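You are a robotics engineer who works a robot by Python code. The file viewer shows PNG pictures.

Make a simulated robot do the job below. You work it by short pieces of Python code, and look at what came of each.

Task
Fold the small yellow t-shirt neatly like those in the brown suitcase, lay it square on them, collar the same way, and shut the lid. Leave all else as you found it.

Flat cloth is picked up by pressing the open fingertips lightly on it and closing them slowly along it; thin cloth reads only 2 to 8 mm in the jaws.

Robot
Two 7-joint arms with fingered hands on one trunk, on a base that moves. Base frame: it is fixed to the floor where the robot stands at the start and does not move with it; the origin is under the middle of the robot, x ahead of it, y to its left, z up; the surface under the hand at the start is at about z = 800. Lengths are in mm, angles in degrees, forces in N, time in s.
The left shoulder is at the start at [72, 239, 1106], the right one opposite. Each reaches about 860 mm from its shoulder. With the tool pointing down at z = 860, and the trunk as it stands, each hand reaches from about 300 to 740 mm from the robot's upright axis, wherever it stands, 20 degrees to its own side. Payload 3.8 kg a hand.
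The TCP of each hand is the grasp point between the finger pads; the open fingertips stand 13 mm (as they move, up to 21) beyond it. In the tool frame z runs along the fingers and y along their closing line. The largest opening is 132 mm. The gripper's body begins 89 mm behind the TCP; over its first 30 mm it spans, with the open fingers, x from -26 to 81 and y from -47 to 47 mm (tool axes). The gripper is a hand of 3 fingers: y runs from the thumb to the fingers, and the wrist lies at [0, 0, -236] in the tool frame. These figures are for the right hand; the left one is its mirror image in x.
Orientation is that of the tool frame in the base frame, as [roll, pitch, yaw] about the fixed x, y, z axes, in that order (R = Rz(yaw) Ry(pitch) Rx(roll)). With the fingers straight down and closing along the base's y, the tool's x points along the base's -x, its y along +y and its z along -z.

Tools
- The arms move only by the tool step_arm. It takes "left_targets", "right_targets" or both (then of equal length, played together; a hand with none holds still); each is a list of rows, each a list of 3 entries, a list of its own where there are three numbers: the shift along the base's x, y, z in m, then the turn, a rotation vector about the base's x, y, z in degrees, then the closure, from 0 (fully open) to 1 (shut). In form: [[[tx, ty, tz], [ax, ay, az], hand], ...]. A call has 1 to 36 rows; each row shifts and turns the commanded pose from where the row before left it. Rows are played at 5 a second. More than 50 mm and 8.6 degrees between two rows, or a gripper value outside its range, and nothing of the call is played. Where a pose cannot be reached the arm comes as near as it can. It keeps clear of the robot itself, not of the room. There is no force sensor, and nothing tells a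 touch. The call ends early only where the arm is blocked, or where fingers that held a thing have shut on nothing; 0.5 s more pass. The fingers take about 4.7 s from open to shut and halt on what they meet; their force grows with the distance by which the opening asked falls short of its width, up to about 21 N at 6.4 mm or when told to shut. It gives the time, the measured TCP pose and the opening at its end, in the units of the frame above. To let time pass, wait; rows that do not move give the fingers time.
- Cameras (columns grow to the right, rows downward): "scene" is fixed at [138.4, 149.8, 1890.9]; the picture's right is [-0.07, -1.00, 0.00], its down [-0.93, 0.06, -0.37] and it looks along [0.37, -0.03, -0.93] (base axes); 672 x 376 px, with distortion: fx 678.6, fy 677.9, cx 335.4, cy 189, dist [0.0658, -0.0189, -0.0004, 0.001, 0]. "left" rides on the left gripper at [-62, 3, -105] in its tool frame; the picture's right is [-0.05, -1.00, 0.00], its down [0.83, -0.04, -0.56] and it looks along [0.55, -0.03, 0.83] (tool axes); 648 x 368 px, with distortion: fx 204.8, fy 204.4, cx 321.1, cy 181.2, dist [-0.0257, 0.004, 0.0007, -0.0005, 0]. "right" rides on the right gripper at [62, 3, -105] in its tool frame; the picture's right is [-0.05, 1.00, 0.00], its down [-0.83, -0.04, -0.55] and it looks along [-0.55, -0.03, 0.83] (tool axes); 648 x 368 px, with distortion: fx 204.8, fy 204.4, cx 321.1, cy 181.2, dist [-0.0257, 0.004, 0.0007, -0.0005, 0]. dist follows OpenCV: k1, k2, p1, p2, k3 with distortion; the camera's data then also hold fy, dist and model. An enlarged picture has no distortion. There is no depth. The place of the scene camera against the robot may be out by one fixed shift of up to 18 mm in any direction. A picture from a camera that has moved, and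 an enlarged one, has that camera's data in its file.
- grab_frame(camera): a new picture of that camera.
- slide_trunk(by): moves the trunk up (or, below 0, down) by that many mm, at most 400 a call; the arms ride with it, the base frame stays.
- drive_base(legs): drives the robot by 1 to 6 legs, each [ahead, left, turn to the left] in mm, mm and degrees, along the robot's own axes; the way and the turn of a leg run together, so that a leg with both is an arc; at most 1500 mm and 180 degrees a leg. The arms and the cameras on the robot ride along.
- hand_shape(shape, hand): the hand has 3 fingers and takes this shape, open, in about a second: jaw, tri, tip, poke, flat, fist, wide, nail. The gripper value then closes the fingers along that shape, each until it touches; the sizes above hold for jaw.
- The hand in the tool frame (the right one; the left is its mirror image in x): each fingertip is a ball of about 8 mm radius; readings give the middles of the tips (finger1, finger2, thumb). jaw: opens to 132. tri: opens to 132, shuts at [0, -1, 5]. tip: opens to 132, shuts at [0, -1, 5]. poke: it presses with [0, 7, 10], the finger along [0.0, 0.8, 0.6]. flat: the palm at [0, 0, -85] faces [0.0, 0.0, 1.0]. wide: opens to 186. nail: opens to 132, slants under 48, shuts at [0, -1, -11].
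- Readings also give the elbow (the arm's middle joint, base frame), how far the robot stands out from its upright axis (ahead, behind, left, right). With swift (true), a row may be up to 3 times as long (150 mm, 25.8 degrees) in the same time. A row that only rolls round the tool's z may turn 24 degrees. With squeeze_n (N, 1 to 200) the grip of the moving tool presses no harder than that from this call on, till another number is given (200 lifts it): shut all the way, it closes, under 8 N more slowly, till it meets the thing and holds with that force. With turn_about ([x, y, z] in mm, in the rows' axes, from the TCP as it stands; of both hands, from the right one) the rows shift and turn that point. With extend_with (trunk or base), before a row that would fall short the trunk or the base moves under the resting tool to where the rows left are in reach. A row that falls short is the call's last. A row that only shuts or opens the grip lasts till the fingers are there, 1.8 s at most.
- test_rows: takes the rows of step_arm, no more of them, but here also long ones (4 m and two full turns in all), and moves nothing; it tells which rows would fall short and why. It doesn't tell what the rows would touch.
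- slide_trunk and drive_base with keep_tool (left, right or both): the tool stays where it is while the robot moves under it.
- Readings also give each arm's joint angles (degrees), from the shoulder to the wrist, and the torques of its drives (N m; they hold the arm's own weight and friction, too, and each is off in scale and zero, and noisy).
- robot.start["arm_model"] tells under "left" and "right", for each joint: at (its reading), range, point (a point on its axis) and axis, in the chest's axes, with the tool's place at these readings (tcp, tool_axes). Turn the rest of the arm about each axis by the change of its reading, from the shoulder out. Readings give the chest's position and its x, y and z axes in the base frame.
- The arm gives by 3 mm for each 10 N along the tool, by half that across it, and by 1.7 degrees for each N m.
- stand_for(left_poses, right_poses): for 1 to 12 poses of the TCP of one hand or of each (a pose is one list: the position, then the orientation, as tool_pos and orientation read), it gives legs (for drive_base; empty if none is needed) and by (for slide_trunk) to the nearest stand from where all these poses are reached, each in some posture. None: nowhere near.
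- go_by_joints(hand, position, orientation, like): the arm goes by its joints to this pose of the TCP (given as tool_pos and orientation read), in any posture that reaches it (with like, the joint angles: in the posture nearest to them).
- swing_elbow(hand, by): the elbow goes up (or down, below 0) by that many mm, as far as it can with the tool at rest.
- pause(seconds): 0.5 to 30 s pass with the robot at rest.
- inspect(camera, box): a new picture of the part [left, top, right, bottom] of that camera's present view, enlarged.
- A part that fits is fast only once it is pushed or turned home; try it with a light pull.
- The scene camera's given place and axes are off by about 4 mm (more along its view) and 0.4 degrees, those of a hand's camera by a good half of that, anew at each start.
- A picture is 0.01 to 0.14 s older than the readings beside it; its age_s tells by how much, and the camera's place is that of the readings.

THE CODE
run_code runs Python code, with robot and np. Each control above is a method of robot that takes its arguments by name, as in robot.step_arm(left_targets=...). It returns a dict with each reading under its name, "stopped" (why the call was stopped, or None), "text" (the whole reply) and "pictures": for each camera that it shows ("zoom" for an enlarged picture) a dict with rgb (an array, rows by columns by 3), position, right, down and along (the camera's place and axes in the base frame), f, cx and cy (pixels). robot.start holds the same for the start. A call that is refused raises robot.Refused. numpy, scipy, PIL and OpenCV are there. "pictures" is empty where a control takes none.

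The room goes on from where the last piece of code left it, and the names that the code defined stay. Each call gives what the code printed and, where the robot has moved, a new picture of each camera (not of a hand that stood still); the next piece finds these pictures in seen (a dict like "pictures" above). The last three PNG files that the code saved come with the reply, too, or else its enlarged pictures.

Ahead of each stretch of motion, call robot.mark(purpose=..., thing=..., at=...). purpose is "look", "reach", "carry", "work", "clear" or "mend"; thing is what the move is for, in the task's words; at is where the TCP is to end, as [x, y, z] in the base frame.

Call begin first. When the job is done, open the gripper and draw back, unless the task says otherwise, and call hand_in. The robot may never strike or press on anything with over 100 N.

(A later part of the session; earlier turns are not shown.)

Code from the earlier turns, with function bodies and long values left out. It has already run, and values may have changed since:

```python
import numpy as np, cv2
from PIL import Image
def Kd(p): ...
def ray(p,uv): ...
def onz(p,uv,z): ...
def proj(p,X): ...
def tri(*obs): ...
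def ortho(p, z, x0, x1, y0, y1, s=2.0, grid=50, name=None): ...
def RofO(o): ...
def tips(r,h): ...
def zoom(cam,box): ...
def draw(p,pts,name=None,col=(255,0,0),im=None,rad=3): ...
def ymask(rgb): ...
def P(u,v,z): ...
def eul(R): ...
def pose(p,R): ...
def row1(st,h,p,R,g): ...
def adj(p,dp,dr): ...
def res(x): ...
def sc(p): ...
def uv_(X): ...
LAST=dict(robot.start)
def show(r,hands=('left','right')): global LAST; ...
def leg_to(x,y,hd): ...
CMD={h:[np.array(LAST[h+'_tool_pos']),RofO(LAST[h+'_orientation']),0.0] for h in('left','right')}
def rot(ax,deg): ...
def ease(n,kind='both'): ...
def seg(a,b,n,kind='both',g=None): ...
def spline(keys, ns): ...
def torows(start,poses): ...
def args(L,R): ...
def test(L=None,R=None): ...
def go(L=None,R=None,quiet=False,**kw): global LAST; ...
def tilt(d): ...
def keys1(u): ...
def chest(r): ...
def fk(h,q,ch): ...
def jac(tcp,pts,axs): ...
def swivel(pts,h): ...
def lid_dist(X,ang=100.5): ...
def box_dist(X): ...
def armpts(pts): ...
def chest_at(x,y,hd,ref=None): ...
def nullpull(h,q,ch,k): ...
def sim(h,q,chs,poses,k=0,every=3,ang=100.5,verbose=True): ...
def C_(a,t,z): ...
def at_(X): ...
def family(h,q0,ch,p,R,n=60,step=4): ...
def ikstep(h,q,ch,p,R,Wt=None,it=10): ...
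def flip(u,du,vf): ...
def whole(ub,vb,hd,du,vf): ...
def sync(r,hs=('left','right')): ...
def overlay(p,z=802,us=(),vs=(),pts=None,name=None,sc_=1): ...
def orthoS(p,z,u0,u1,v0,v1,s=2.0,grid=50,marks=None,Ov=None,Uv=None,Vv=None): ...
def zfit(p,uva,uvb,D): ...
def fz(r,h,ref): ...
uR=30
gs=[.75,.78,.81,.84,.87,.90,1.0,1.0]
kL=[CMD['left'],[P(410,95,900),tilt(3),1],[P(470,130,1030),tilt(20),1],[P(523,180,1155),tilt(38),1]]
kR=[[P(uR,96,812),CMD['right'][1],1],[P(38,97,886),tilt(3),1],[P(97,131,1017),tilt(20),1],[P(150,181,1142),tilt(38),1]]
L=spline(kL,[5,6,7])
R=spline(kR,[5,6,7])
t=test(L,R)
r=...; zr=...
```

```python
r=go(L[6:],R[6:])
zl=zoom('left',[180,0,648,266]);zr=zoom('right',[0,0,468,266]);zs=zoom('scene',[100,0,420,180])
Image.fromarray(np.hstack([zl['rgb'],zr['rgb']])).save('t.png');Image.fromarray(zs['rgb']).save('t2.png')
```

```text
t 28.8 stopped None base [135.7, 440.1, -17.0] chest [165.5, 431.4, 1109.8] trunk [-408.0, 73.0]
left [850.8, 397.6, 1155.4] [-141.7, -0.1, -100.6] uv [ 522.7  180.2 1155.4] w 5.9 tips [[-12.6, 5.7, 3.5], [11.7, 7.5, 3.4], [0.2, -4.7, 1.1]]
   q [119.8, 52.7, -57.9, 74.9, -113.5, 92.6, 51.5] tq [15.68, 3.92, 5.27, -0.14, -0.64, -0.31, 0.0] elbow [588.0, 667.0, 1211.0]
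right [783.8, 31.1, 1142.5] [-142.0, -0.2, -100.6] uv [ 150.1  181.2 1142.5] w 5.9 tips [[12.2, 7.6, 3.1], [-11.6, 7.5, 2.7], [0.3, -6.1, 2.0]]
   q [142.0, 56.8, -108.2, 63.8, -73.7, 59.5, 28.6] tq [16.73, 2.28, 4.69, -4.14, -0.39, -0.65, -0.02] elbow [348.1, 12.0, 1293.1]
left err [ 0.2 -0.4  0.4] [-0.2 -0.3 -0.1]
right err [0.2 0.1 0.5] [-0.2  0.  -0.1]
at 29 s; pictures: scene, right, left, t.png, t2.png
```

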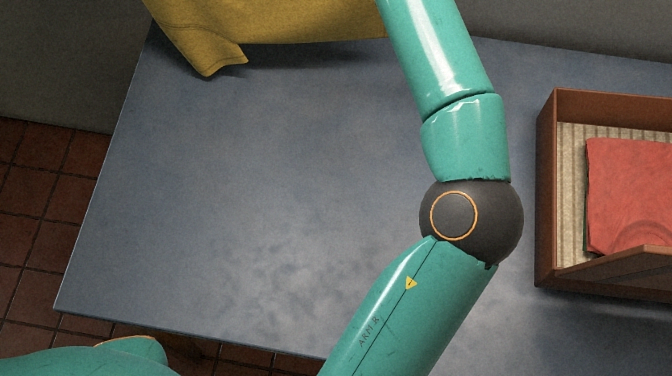

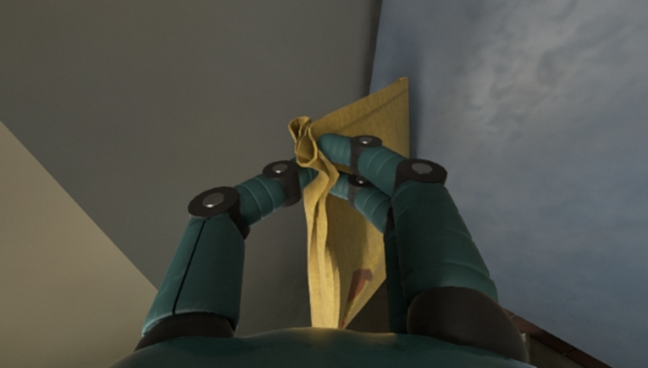

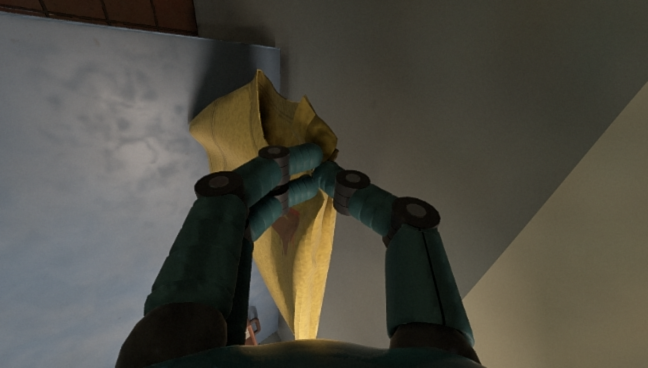

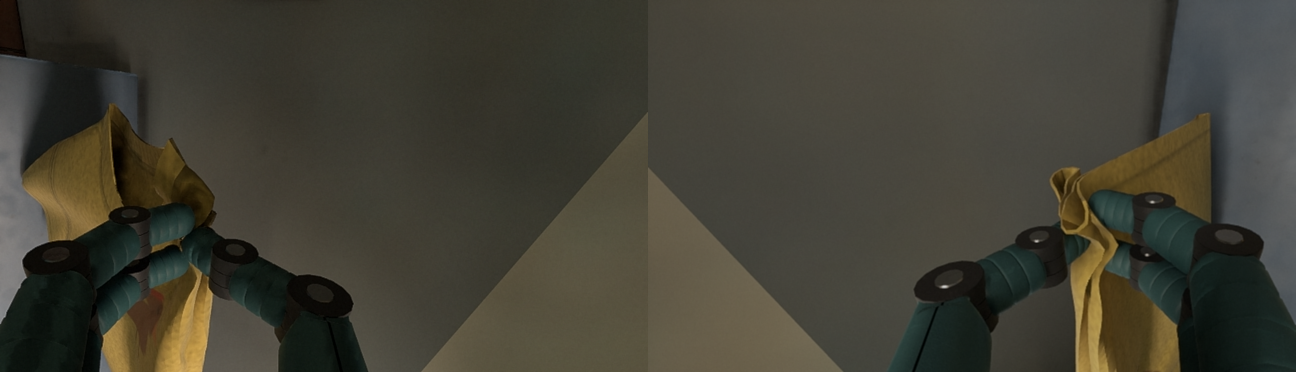

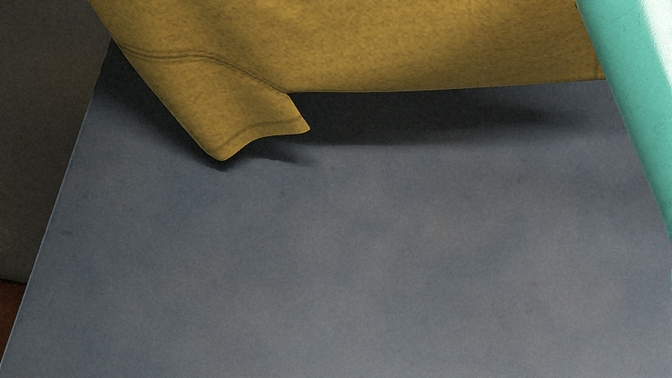

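```python
S5,R5,L5=seen['scene'],seen['right'],seen['left']
print(uv_(tri((sc(S5),(389,36)),(R5,(405,77)))[0]))
kL=[CMD['left'],[P(523,170,1138),tilt(38),1],[P(523,-5,988),tilt(27),1],[P(523,-175,832),tilt(10),1]]
kR=[CMD['right'],[P(150,171,1125),tilt(38),1],[P(150,-2,975),tilt(27),1],[P(150,-162,827),tilt(10),1]]
L=spline(kL,[2,9,11]);R=spline(kR,[2,9,11])
for h,ps in(('left',L),('right',R)): print(sim(h,LAST[h+'_joint angles'],chest(LAST),ps,10,verbose=False)[1].min(0))
t=test(L,R)
if 'every row' in t['text']:
    r=go(L,R)
    Image.fromarray(orthoS(sc(robot.grab_frame(camera='scene')['pictures']['scene']),803,60,640,-300,260,1.8,50)).save('t.png')
```

```text
[133.3 221.1 896.6]
[660.1   1.7   0. ]
[116.4   8.1   0. ]
left_targets 22 max step 30.2 1.5
right_targets 22 max step 30.0 1.5
every row is in reach
left fingertips at the last pose, as now bent (base frame): [[499.0, 476.0, 828.0], [494.0, 452.0, 828.0], [507.0, 462.0, 832.0]]
right fingertips at the last pose, as now bent (base frame): [[437.0, 83.0, 823.0], [443.0, 107.0, 823.0], [453.0, 93.0, 826.0]]
t 36.7 stopped None base [135.7, 440.2, -17.0] chest [164.9, 431.7, 1111.0] trunk [-408.0, 73.0]
left [502.1, 462.6, 831.8] [-169.9, -0.3, -100.5] uv [ 523.  -174.5  831.8] w 5.9 tips [[-12.6, 5.7, 3.5], [12.2, 7.4, 3.7], [0.2, -4.7, 1.1]]
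   q [84.2, 57.6, -65.5, 142.0, -111.6, 96.8, 107.1] tq [10.12, 3.71, 4.96, 0.59, -0.1, 0.05, -0.1] elbow [578.0, 745.9, 1049.9]
right [447.1, 94.0, 826.8] [-169.8, -0.2, -100.6] uv [ 150.5 -161.3  826.8] w 5.9 tips [[12.2, 7.6, 3.1], [-12.3, 7.3, 3.6], [0.3, -6.1, 2.0]]
   q [127.3, 81.7, -122.9, 135.6, -106.4, 53.8, 75.4] tq [10.01, 0.45, 4.06, -1.17, -0.12, -0.09, 0.05] elbow [250.0, -91.8, 1225.0]
left err [ 0.5 -0.1 -0.2] [-0.3 -0.   0. ]
right err [ 0.7  0.4 -0.2] [-0.2 -0.2 -0.1]
at 37 s; pictures: scene, right, left, t.png
```

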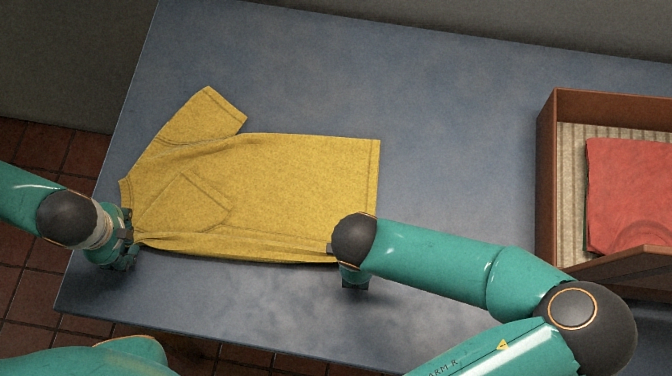

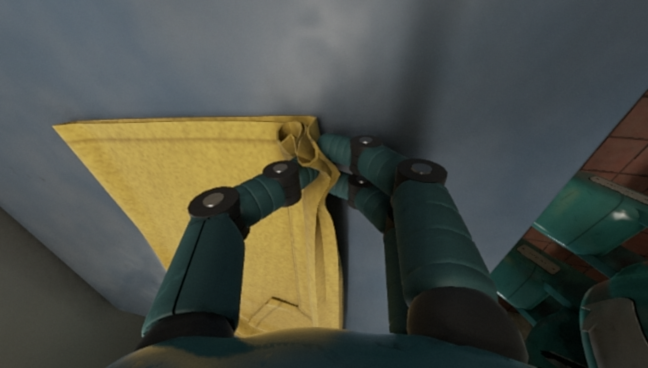

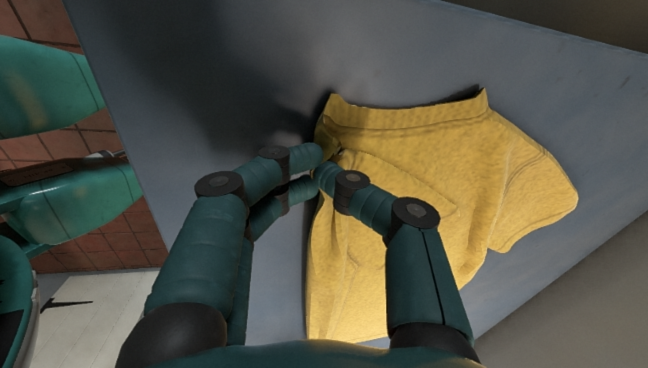

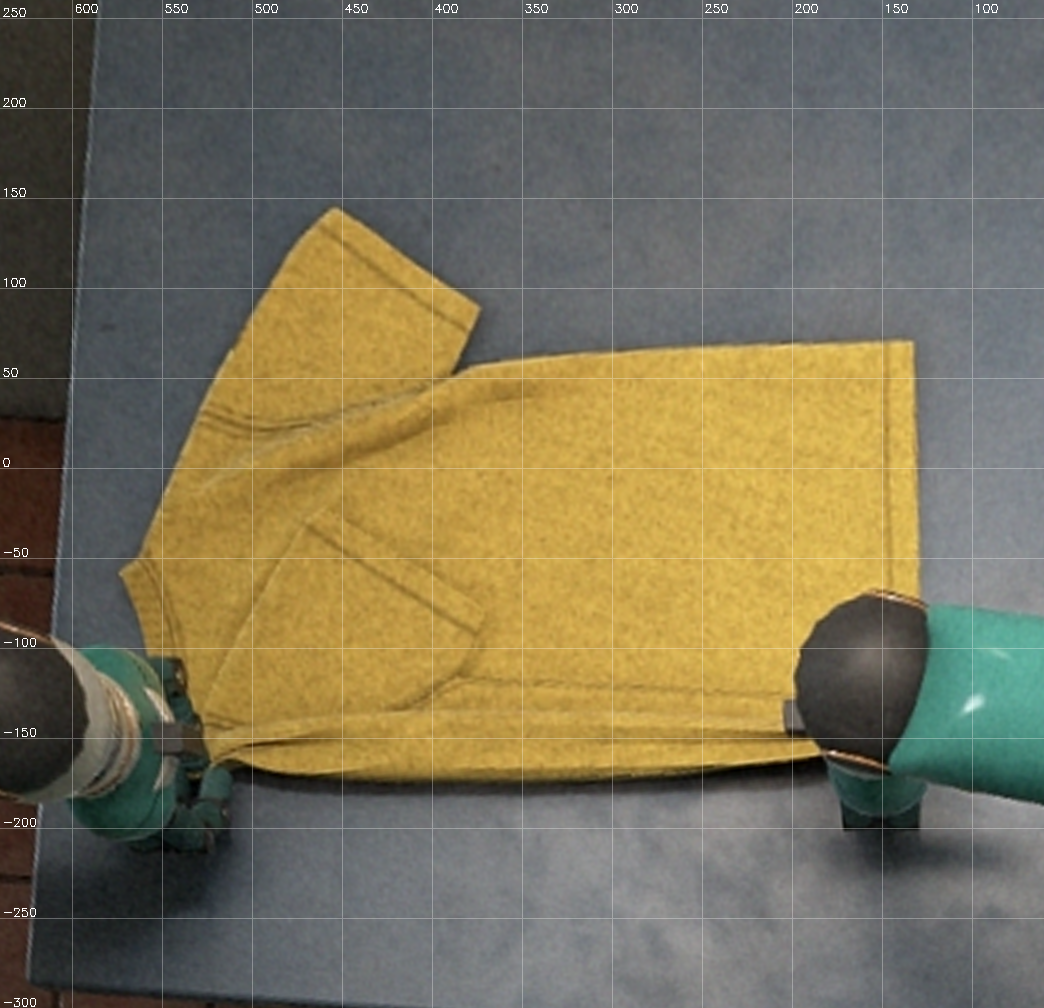

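```python
robot.mark(purpose='clear',thing='small yellow t-shirt',at=[float(x) for x in P(150,-175,824)])
L=seg(CMD['left'],[P(523,-187,829),tilt(6),.78],4,'lin');R=seg(CMD['right'],[P(150,-174,824),tilt(6),.78],4,'lin')
for ps in(L,R):
    for i,g in enumerate([.91,.86,.82,.78]): ps[i][2]=g
t=test(L,R)
if 'every row' in t['text']:
    r=go(L,R)
    for h in('left','right'): print(h,uv_(tips(r,h)))
    zl=zoom('left',[220,70,460,230]);zr=zoom('right',[200,80,440,240])
    Image.fromarray(np.hstack([zl['rgb'],zr['rgb']])).save('t2.png')
    Image.fromarray(orthoS(sc(zoom('scene',[90,150,400,300])),803,100,620,-240,0,2.4,20)).save('t.png')
```

```text
left_targets 4 max step 3.1 1.0
right_targets 4 max step 3.1 1.0
every row is in reach
left fingertips at the last pose, as now bent (base frame): [[487.0, 478.0, 825.0], [482.0, 454.0, 825.0], [495.0, 464.0, 829.0]]
right fingertips at the last pose, as now bent (base frame): [[425.0, 85.0, 820.0], [431.0, 109.0, 819.0], [441.0, 95.0, 823.0]]
t 38.0 stopped None base [135.7, 440.2, -17.0] chest [164.8, 431.7, 1110.9] trunk [-408.0, 73.0]
left [490.8, 464.4, 828.5] [-173.8, -0.2, -100.6] uv [ 522.7 -185.9  828.5] w 27.1 tips [[-12.4, 21.9, 5.0], [11.6, 22.5, 4.9], [0.1, -22.9, 5.2]]
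   q [83.5, 57.5, -64.7, 141.1, -108.0, 95.9, 106.3] tq [9.74, 3.31, 4.65, 0.68, -0.09, 0.02, -0.11] elbow [577.0, 746.8, 1047.2]
right [435.3, 95.8, 824.6] [-173.9, -0.3, -100.6] uv [ 150.2 -173.3  824.6] w 28.7 tips [[12.5, 21.9, 4.8], [-12.4, 23.3, 5.1], [0.3, -23.8, 3.2]]
   q [127.4, 81.2, -122.8, 134.7, -101.1, 54.8, 72.2] tq [9.79, 0.91, 4.03, -1.53, -0.19, -0.16, -0.06] elbow [253.0, -90.9, 1225.0]
left err [ 1.  -0.5 -0.5] [-0.2 -0.2 -0.1]
right err [0.7 0.  0.6] [-0.3 -0.  -0.1]
left [[ 535.1 -207.1  821.1]
 [ 511.1 -207.8  821.2]
 [ 522.5 -162.6  825.8]]
right [[ 137.7 -194.6  817.6]
 [ 162.6 -195.9  817. ]
 [ 149.8 -149.3  823.9]]
at 38 s; pictures: scene, right, left, t2.png, t.png
```

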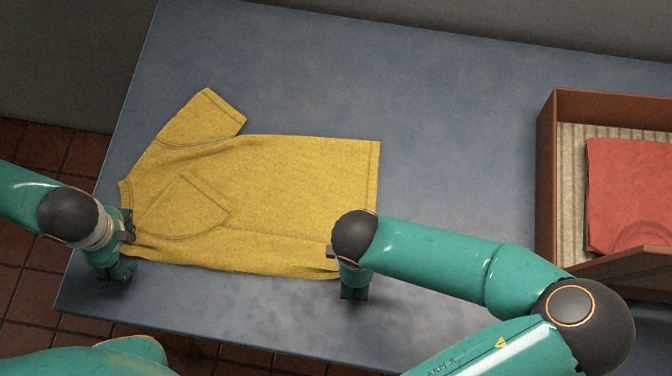

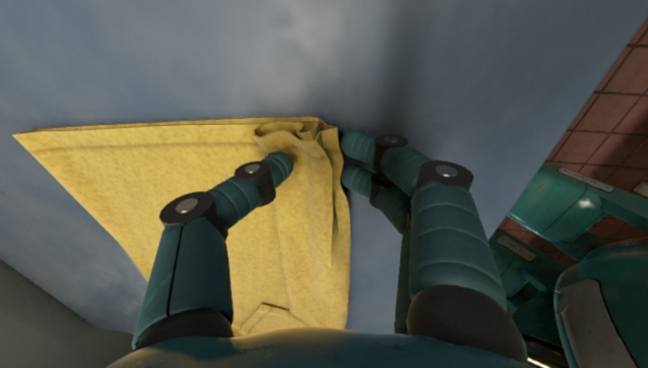

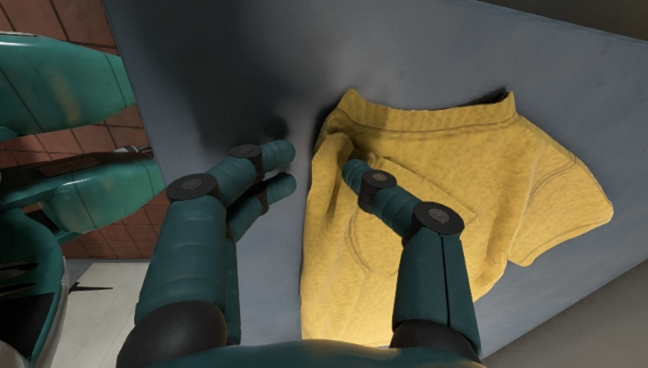

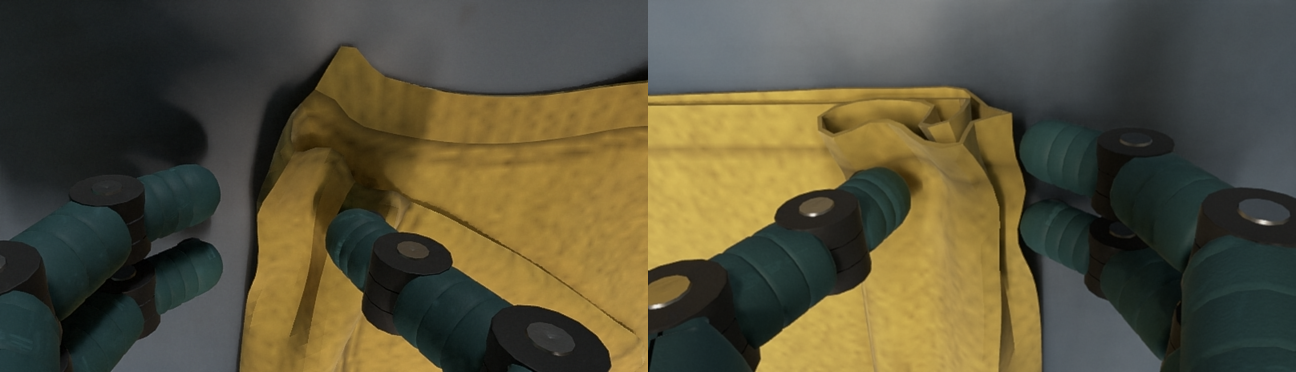

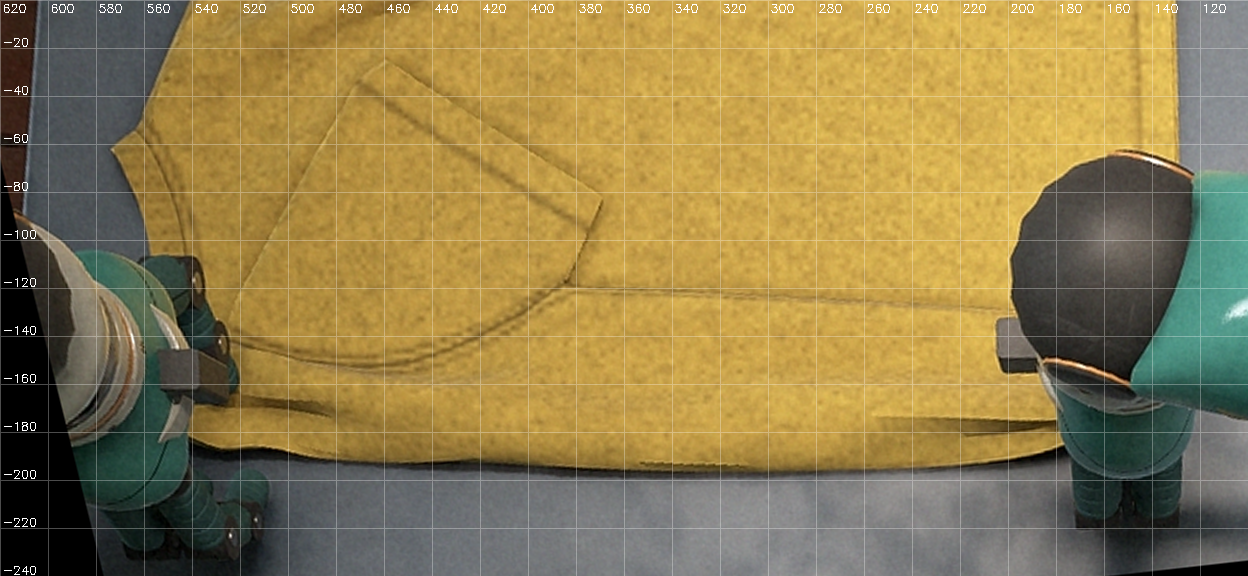

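```python
def check(L=None,R=None,ang=100.5):
    for h,ps in(('left',L),('right',R)):
        if ps is not None:
            q,o=sim(h,LAST[h+'_joint angles'],chest(LAST),ps,10,verbose=False,ang=ang);print(h,'lid',round(o[:,0].min()),'margin',round(o[:,1].min()),'err',round(o[:,2].max()),'q end',q.round())
    t=test(L,R);return 'every row' in t['text']
robot.mark(purpose='reach',thing='small yellow t-shirt',at=[float(x) for x in P(153,56,812)])
g=.72
L=spline([CMD['left'],[P(521,-180,860),tilt(5),.78],[P(480,0,885),tilt(2),g],[P(453,124,835),tilt(-1),g]],[2,6,6])
R=spline([CMD['right'],[P(150,-168,855),tilt(5),.78],[P(152,-40,875),tilt(2),g],[P(154,55,832),tilt(-1),g]],[2,6,6])
if check(L,R):
    r=go(L,R)
    L6=robot.grab_frame(camera='left')['pictures']['left'];R6=robot.grab_frame(camera='right')['pictures']['right']
    a=orthoS(L6,806,360,540,20,180,4,20,uv_(tips(r,'left')));b=orthoS(R6,802,100,280,-40,120,4,20,uv_(tips(r,'right')))
    Image.fromarray(np.hstack([a,b])).save('t.png')
```

```text
left lid 643 margin 3 err 0 q end [103.  29. -69.  45. -96.  89.  44.]
right lid 117 margin 9 err 0 q end [ 116.   52. -107.   69.  -67.   69.   29.]
left_targets 14 max step 39.4 0.5
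right_targets 14 max step 27.0 0.5
every row is in reach
left fingertips at the last pose, as now bent (base frame): [[764.0, 355.0, 830.0], [759.0, 331.0, 830.0], [806.0, 335.0, 830.0]]
right fingertips at the last pose, as now bent (base frame): [[637.0, 50.0, 827.0], [640.0, 74.0, 827.0], [685.0, 54.0, 828.0]]
t 41.3 stopped None base [135.7, 440.1, -17.0] chest [165.5, 431.6, 1109.2] trunk [-408.0, 73.0]
left [783.8, 339.1, 835.2] [179.1, -0.3, -100.7] uv [452.9 125.  835.2] w 35.0 tips [[-12.2, 25.7, 4.8], [11.7, 26.5, 4.2], [0.0, -27.5, 5.2]]
   q [102.3, 29.3, -64.9, 45.7, -99.5, 90.3, 43.6] tq [17.44, 4.53, 3.75, 0.99, -0.13, -0.06, -0.02] elbow [590.0, 564.0, 1078.1]
right [660.9, 58.7, 831.9] [178.8, -0.2, -100.5] uv [154.8  55.3 831.9] w 36.0 tips [[11.5, 26.0, 5.3], [-12.0, 26.1, 4.9], [-0.5, -27.3, 3.7]]
   q [118.4, 51.1, -111.0, 69.0, -64.6, 67.4, 28.2] tq [17.72, 4.82, 4.21, -3.53, -0.13, -0.05, -0.01] elbow [393.3, -1.0, 1176.0]
left err [ 1.  -0.3  0.2] [-0.3 -0.  -0.2]
right err [ 0.5  0.7 -0.1] [-0.2  0.2  0. ]
at 41 s; pictures: scene, right, left, t.png
```

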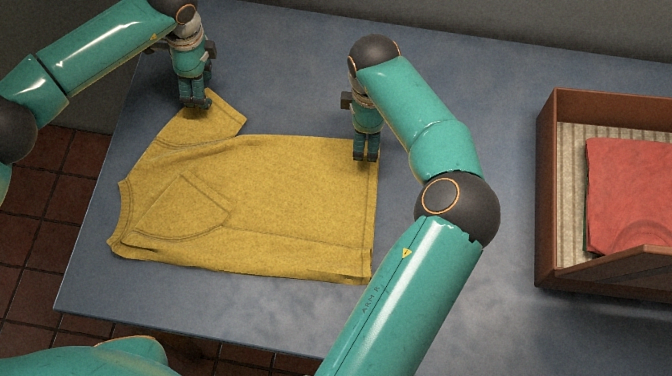

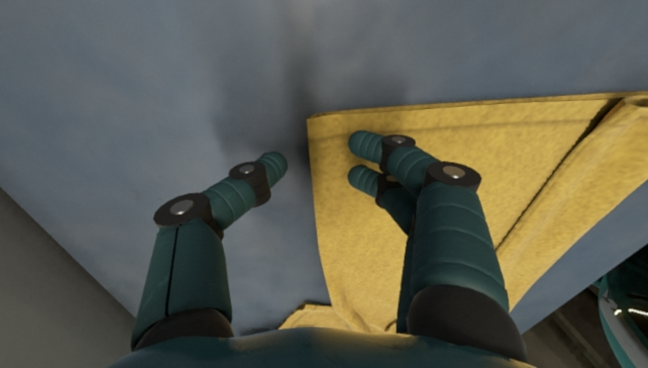

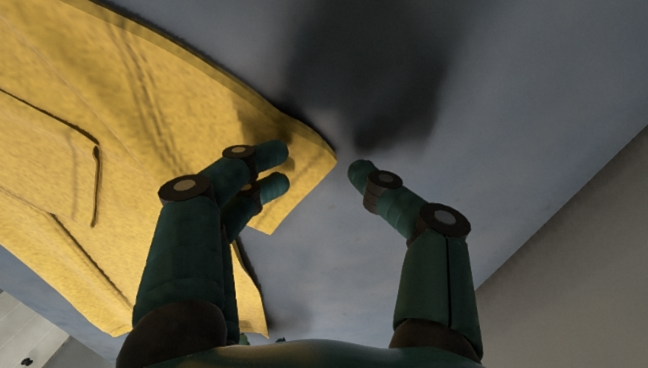

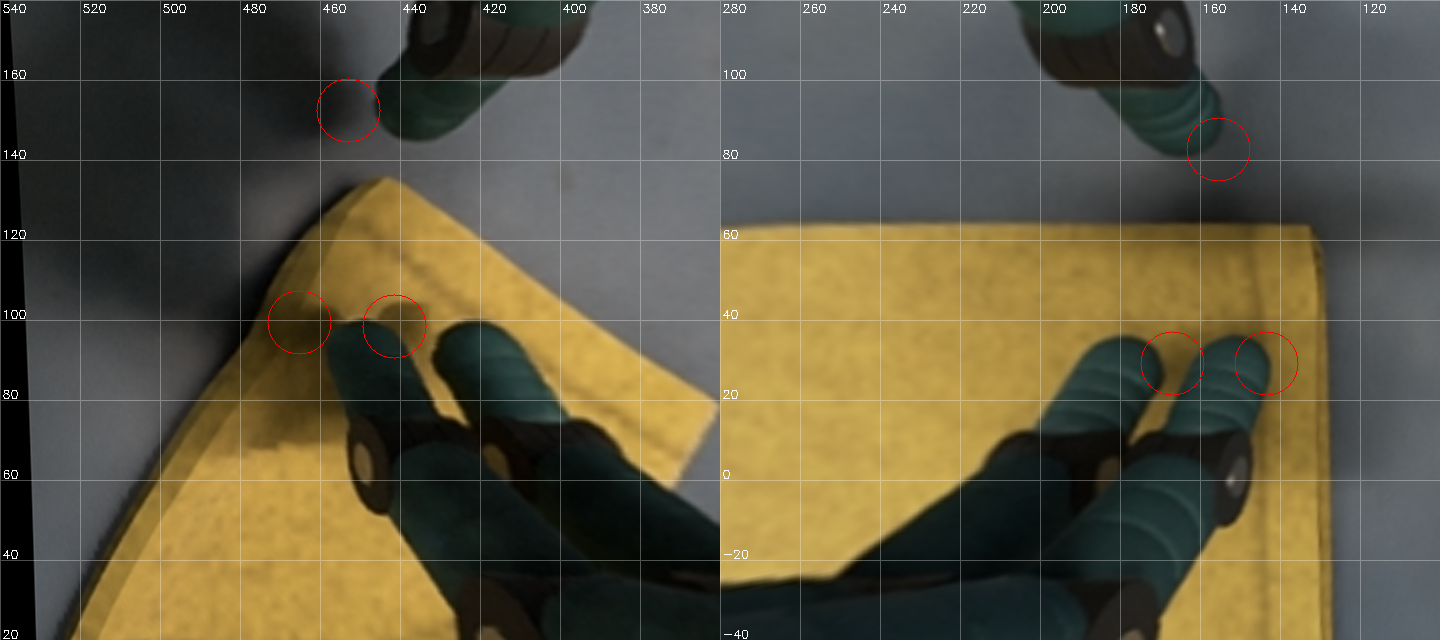

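```python
S6=zoom('scene',[90,80,400,295])
Image.fromarray(orthoS(sc(S6),803,100,620,-230,170,2.4,20)).save('t.png')
```

```text
at 41 s; pictures: t.png
```

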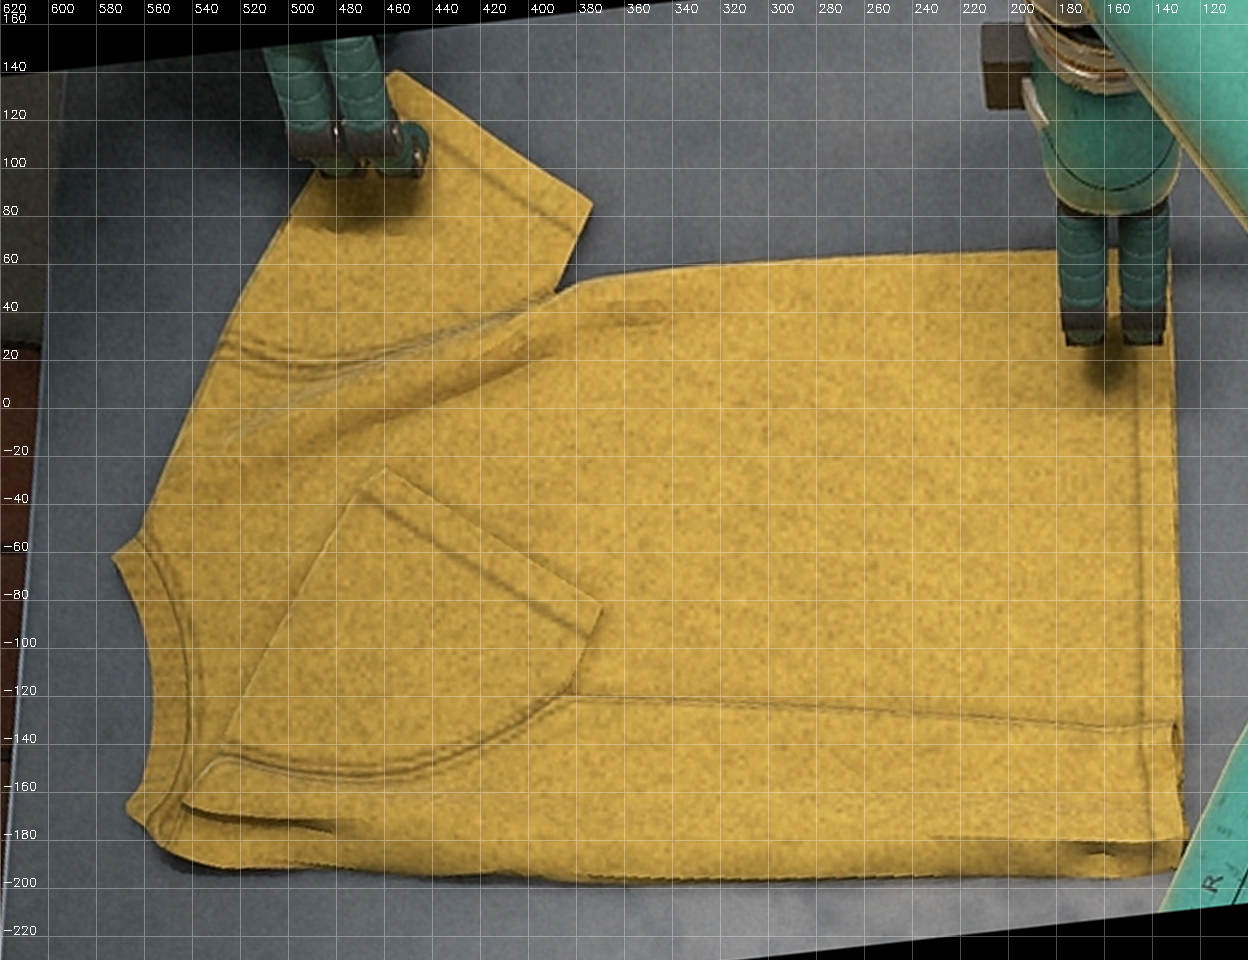

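```python
g=.72
L=seg(CMD['left'],[P(441,119,816.5),tilt(-1),g],4,'out');R=seg(CMD['right'],[P(152,50,811),tilt(-1),g],4,'out')
L[1][0][:2]=L[-1][0][:2];L[2][0][:2]=L[-1][0][:2];R[1][0][:2]=R[-1][0][:2];R[2][0][:2]=R[-1][0][:2]
r=go(L,R)
for h in('left','right'): print(h,uv_(tips(r,h)))
```

```text
t 42.4 stopped None base [135.7, 440.2, -17.0] chest [164.2, 432.1, 1109.7] trunk [-408.0, 73.0]
left [775.8, 328.3, 820.5] [179.3, -0.3, -100.7] uv [440.8 119.1 820.5] w 36.0 tips [[-12.2, 25.7, 4.8], [11.7, 26.5, 4.2], [0.0, -26.2, 3.5]]
   q [101.4, 27.4, -65.5, 45.1, -100.1, 88.7, 44.6] tq [14.38, 2.77, 2.4, 0.29, -0.05, -0.23, -0.09] elbow [587.0, 555.9, 1070.0]
right [655.3, 57.1, 813.9] [179.2, -0.1, -100.6] uv [152.2  50.1 813.9] w 36.3 tips [[11.5, 26.0, 5.3], [-12.0, 26.1, 4.9], [-0.5, -27.3, 3.7]]
   q [116.7, 51.3, -111.4, 70.1, -65.7, 65.1, 28.8] tq [14.54, 2.72, 3.41, -2.81, 0.04, -0.17, -0.1] elbow [391.9, -4.0, 1168.1]
left err [ 0.1 -0.2  4. ] [-0.4 -0.2 -0.2]
right err [0.1 0.2 2.9] [-0.1 -0.2 -0.1]
left [[453.1  93.4 816. ]
 [429.2  92.5 816.7]
 [440.7 145.3 816.7]]
right [[140.8  24.  809. ]
 [164.3  23.9 809.3]
 [152.7  77.3 809.8]]
at 42 s; pictures: scene, right, left
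```

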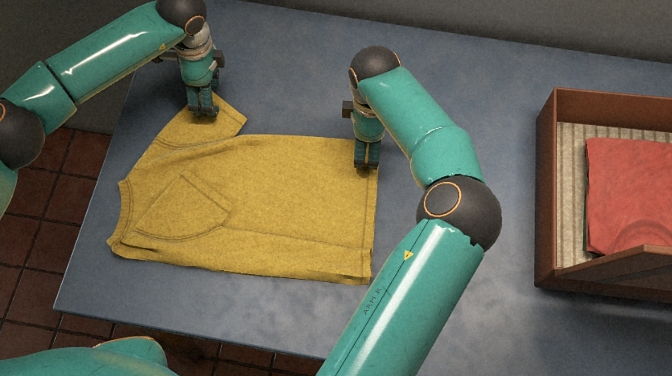

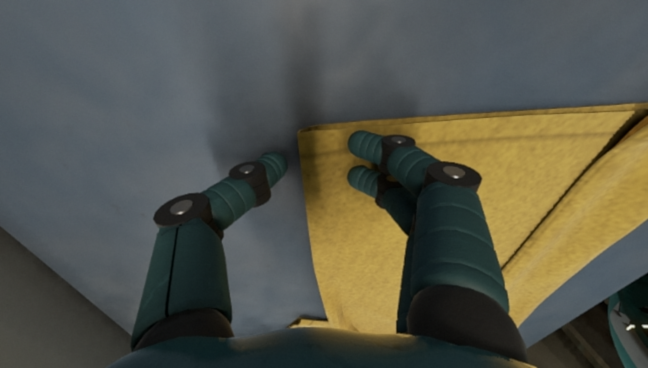

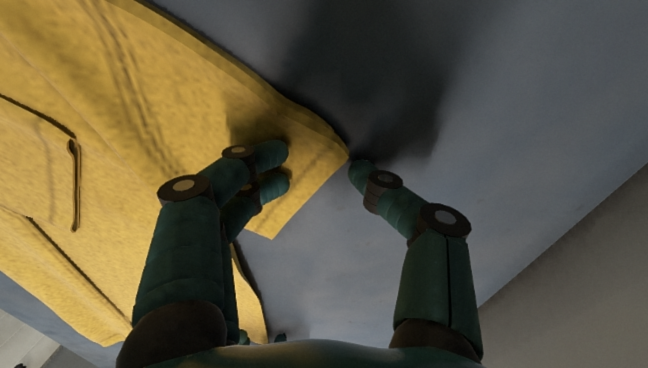

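```python
gs=[.75,.78,.81,.84,.87,.90,1.0,1.0];f=np.array([.11,.22,.33,.44,.56,.67,.85,1])
L=[[P(441,119-6*a,816.5-2*a),tilt(-1),g] for a,g in zip(f,gs)];R=[[P(152,50-17*a,810.5-2.5*a),tilt(-1),g] for a,g in zip(f,gs)]
r=go(L,R)
for h in('left','right'): print(h,uv_(tips(r,h)))
def pinchview():
    zl=zoom('left',[220,90,420,210]);zr=zoom('right',[220,90,420,210]);Image.fromarray(np.hstack([zl['rgb'],zr['rgb']])).save('t.png')
pinchview()
```

```text
t 44.4 stopped None base [135.7, 440.2, -17.0] chest [164.8, 431.9, 1109.3] trunk [-408.0, 73.0]
left [771.5, 329.1, 817.8] [179.5, -0.3, -100.7] uv [440.9 114.7 817.8] w 7.9 tips [[-11.5, 5.8, 2.4], [11.9, 7.0, 3.5], [-0.2, -4.2, -0.4]]
   q [100.7, 28.5, -65.5, 48.2, -100.3, 88.7, 46.4] tq [13.56, 3.44, 2.92, 1.11, 0.15, 0.19, -0.07] elbow [587.8, 563.0, 1066.9]
right [640.8, 60.4, 811.4] [179.4, -0.1, -100.6] uv [152.8  35.2 811.4] w 9.9 tips [[11.9, 6.9, 2.6], [-12.2, 6.8, 1.6], [0.0, -5.3, 0.3]]
   q [117.5, 53.7, -112.1, 75.8, -67.3, 63.2, 31.9] tq [13.55, 3.42, 2.73, -2.1, 0.17, 0.27, -0.03] elbow [383.0, -13.0, 1174.1]
left err [ 1.7 -0.5  3.3] [-0.4 -0.4 -0.2]
right err [2.3 0.4 3.4] [-0.2 -0.4 -0.1]
left [[452.4 109.  815.4]
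 [429.  107.7 814.4]
 [441.  118.9 818.2]]
right [[140.9  28.3 808.9]
 [165.   28.4 809.9]
 [152.8  40.5 811. ]]
at 45 s; pictures: scene, right, left, t.png
```

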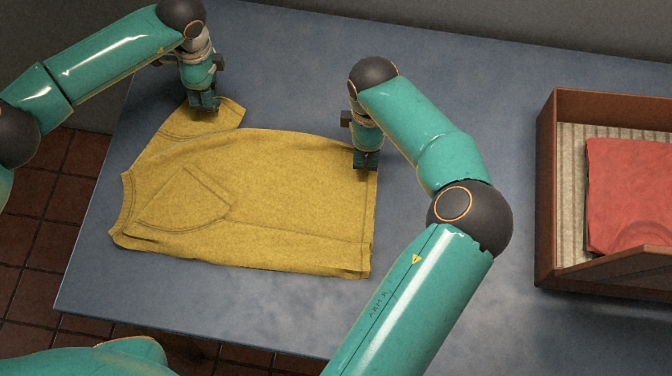

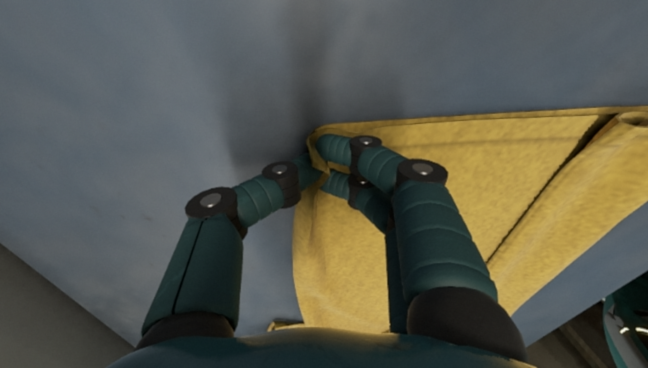

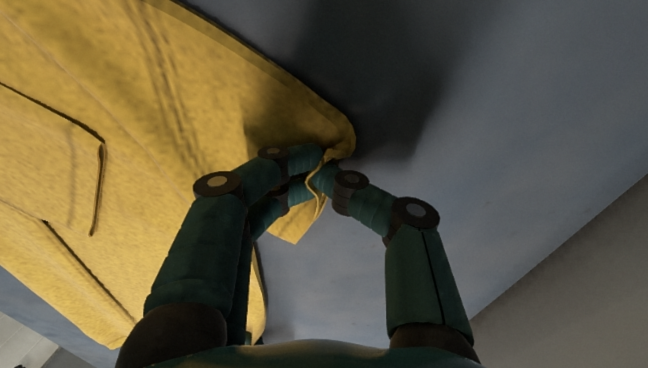

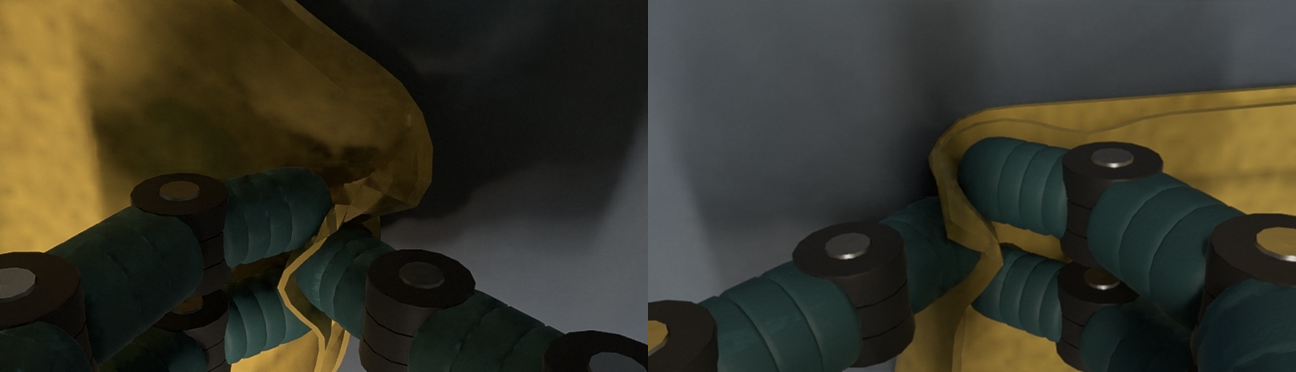

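```python
S7=zoom('scene',[90,80,400,295])
Image.fromarray(orthoS(sc(S7),803,100,620,-230,170,2.4,20)).save('t.png')
```

```text
at 47 s; pictures: t.png
```

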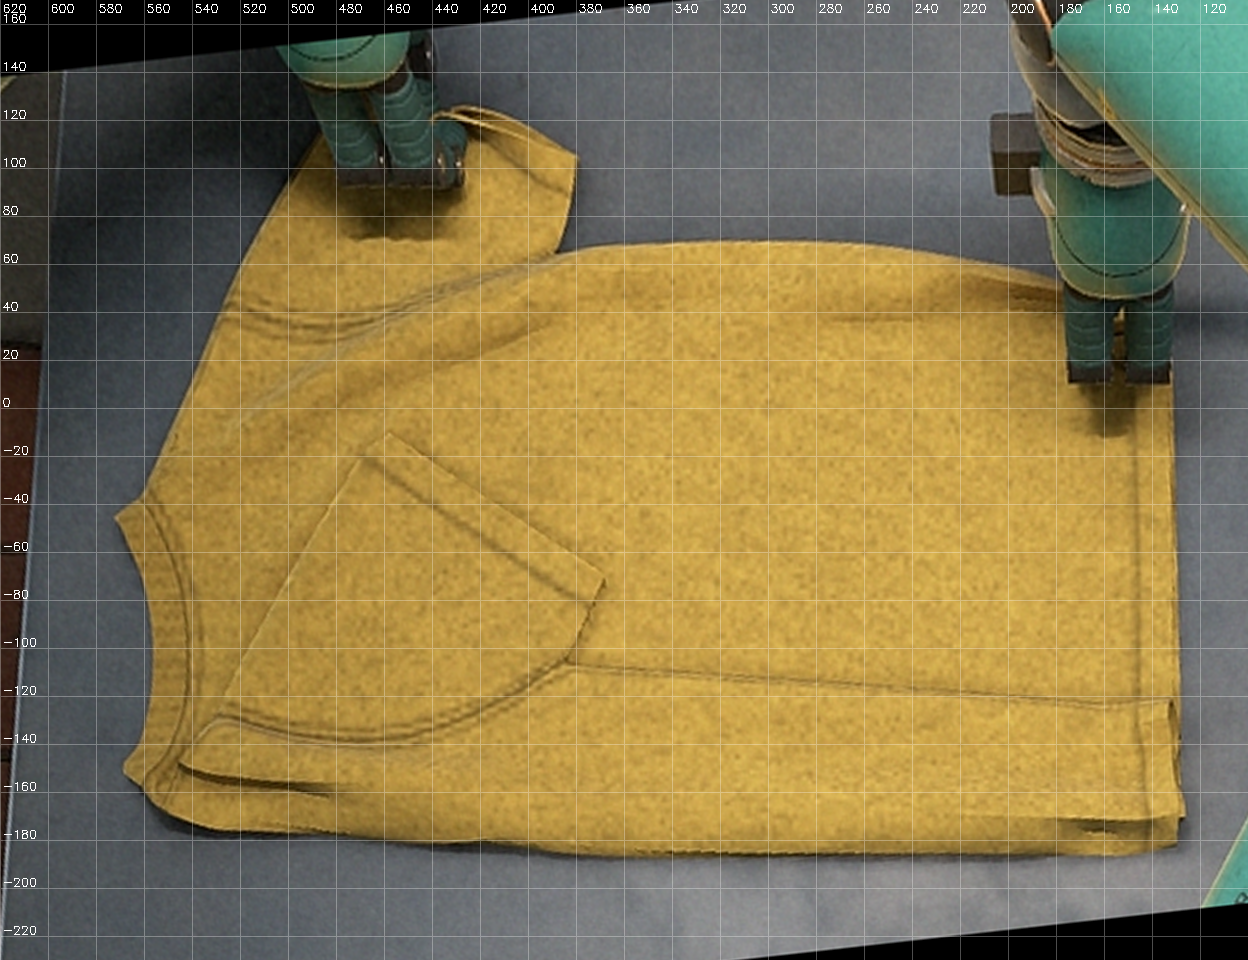

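```python
robot.mark(purpose='work',thing='small yellow t-shirt',at=[float(x) for x in P(152,-47,824)])
def page(u0,u1,v0,v1,z0,z1,h,n,t0,t1):
    out=[]
    for t in ease(n):
        a=np.pi*t;s_=(1-np.cos(a))/2*0.75+0.25*t
        out.append([P(u0+(u1-u0)*t,v0+(v1-v0)*s_,z0+(z1-z0)*t+h*np.sin(a)),tilt(t0+(t1-t0)*t),1])
    return out
L=page(441,443,114,-128,819,838,92,18,-1,20);R=page(152,152,34,-42,812,825,30,18,-1,20)
if check(L,R):
    r=go(L,R)
    S8=zoom('scene',[90,80,400,295])
    Image.fromarray(orthoS(sc(S8),805,100,620,-230,60,2.4,20)).save('t2.png');pinchview()
```

```text
left lid 580 margin 13 err 0 q end [  99.   44.  -78.  131. -118.   95.  114.]
right lid 104 margin 26 err 0 q end [ 120.   74. -114.  118. -109.   50.   72.]
left_targets 18 max step 24.0 1.5
right_targets 18 max step 7.7 1.5
every row is in reach
left fingertips at the last pose, as now bent (base frame): [[532.0, 388.0, 834.0], [526.0, 364.0, 833.0], [538.0, 374.0, 839.0]]
right fingertips at the last pose, as now bent (base frame): [[558.0, 63.0, 819.0], [562.0, 87.0, 819.0], [571.0, 73.0, 825.0]]
t 51.6 stopped None base [135.7, 440.2, -17.0] chest [165.3, 431.7, 1109.5] trunk [-408.0, 73.0]
left [533.5, 375.0, 837.9] [-160.2, 0.0, -100.6] uv [ 442.6 -127.6  837.9] w 3.0 tips [[-12.5, 5.2, 3.0], [12.2, 5.7, 2.5], [0.1, -3.8, 0.8]]
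   q [93.2, 42.9, -71.8, 130.4, -120.0, 100.5, 110.9] tq [11.4, 2.44, 5.19, 0.72, -0.41, 0.03, -0.15] elbow [595.0, 653.2, 1050.9]
right [565.4, 74.5, 825.0] [-160.1, 0.1, -100.6] uv [152.9 -41.5 825. ] w 5.6 tips [[11.9, 6.9, 2.6], [-11.9, 6.7, 2.9], [0.1, -5.2, 1.1]]
   q [127.0, 71.7, -123.0, 118.1, -108.4, 44.8, 73.7] tq [12.08, 1.57, 4.85, -2.07, -0.27, -0.03, -0.03] elbow [302.0, -66.9, 1223.0]
left err [ 0.3 -0.5 -0.1] [ 0.   0.2 -0.1]
right err [0.7 0.8 0. ] [ 0.1  0.1 -0.1]
at 53 s; pictures: scene, right, left, t2.png, t.png
```

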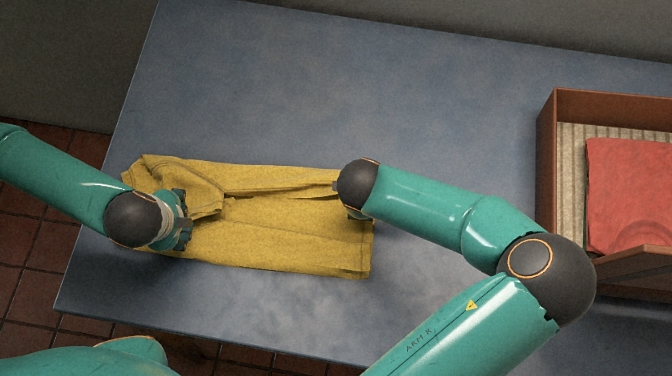

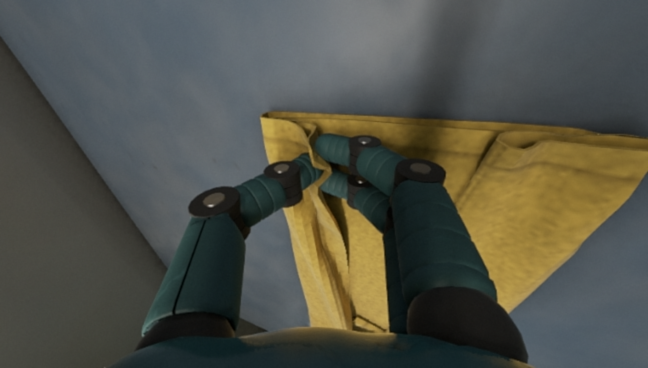

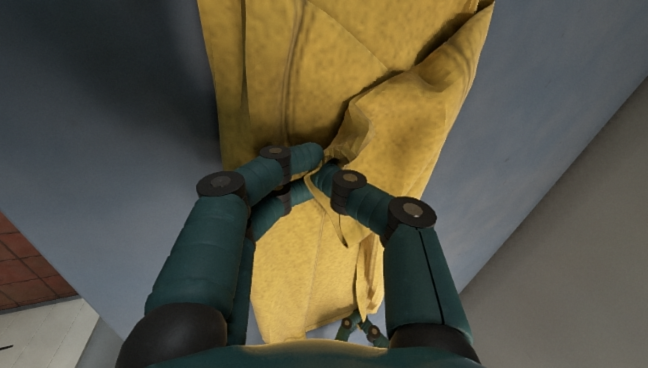

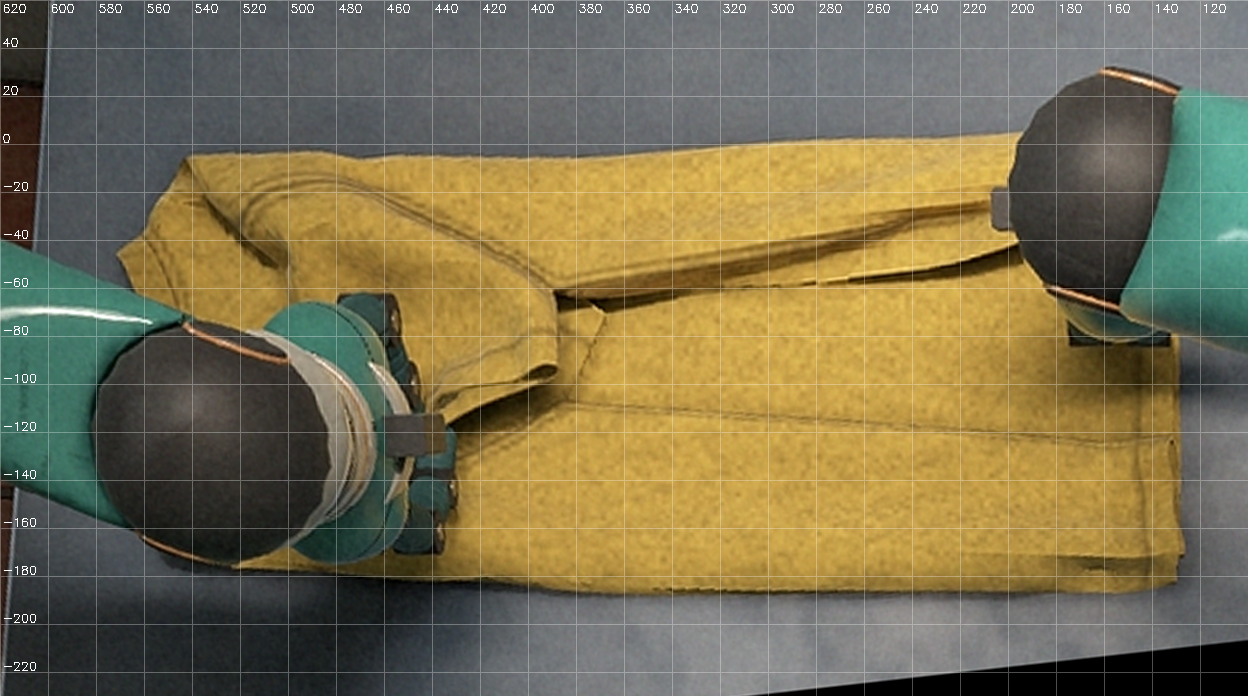

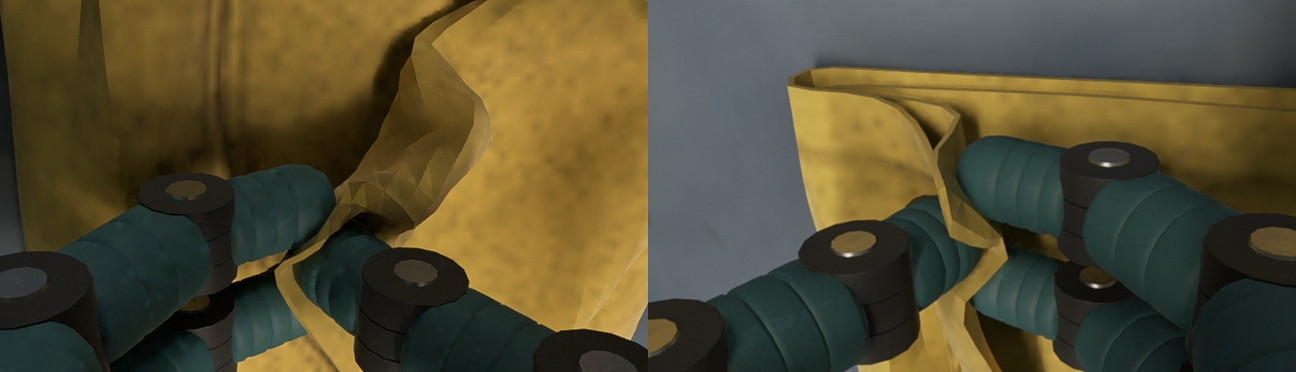

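```python
L=seg(CMD['left'],[P(447,-134,836),tilt(22),1],3,'lin');R=seg(CMD['right'],[P(151,-57,824),tilt(22),1],3,'lin')
L2_=seg(L[-1],[P(448,-150,838),tilt(20),.78],4,'lin');R2_=seg(R[-1],[P(151,-73,826),tilt(20),.78],4,'lin')
for ps in(L2_,R2_):
    for i,g in enumerate([.90,.85,.81,.78]): ps[i][2]=g
# let go before drawing on
L2_[0][0]=L[-1][0].copy();R2_[0][0]=R[-1][0].copy()
L3_=seg(L2_[-1],[P(450,-165,880),tilt(10),.72],4,'lin');R3_=seg(R2_[-1],[P(151,-88,868),tilt(10),.72],4,'lin')
if check(L+L2_+L3_,R+R2_+R3_):
    r=go(L,R,quiet=True)
    robot.mark(purpose='clear',thing='small yellow t-shirt',at=[float(x) for x in R3_[-1][0]])
    r=go(L2_+L3_,R2_+R3_)
    S8=zoom('scene',[90,80,400,295])
    Image.fromarray(orthoS(sc(S8),805,100,620,-230,60,2.4,20)).save('t2.png')
```

```text
left lid 582 margin 9 err 0 q end [ 101.   47.  -69.  132. -101.   97.  113.]
right lid 107 margin 19 err 0 q end [ 130.   78. -116.  121.  -90.   57.   61.]
left_targets 11 max step 11.2 2.5
right_targets 11 max step 11.1 2.5
every row is in reach
left fingertips at the last pose, as now bent (base frame): [[497.0, 402.0, 876.0], [491.0, 378.0, 876.0], [503.0, 388.0, 880.0]]
right fingertips at the last pose, as now bent (base frame): [[512.0, 71.0, 864.0], [516.0, 94.0, 863.0], [525.0, 80.0, 868.0]]
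t 56.4 stopped None base [135.7, 440.2, -17.0] chest [165.1, 431.5, 1109.9] trunk [-408.0, 73.0]
left [498.8, 389.0, 879.5] [-169.8, -0.1, -100.5] uv [ 450.  -164.3  879.5] w 36.0 tips [[-11.9, 27.7, 6.1], [11.1, 26.0, 5.1], [0.2, -27.3, 4.1]]
   q [97.1, 45.2, -65.3, 132.3, -102.4, 100.4, 112.3] tq [12.21, 2.22, 5.43, 0.13, -0.28, 0.19, -0.03] elbow [600.1, 657.9, 1080.1]
right [519.5, 81.3, 867.8] [-169.8, -0.1, -100.6] uv [151.3 -87.8 867.8] w 35.3 tips [[12.2, 25.6, 6.2], [-12.5, 26.8, 5.7], [-0.1, -28.0, 4.5]]
   q [134.1, 76.3, -122.1, 121.2, -89.2, 53.9, 61.0] tq [11.07, -0.15, 5.08, -2.66, -0.26, -0.18, -0.04] elbow [274.8, -71.9, 1247.8]
left err [ 0.7 -0.1 -0.5] [-0.1 -0.2  0. ]
right err [ 0.2  0.2 -0.2] [-0.1 -0.2 -0.1]
at 56 s; pictures: scene, right, left, t2.png
```

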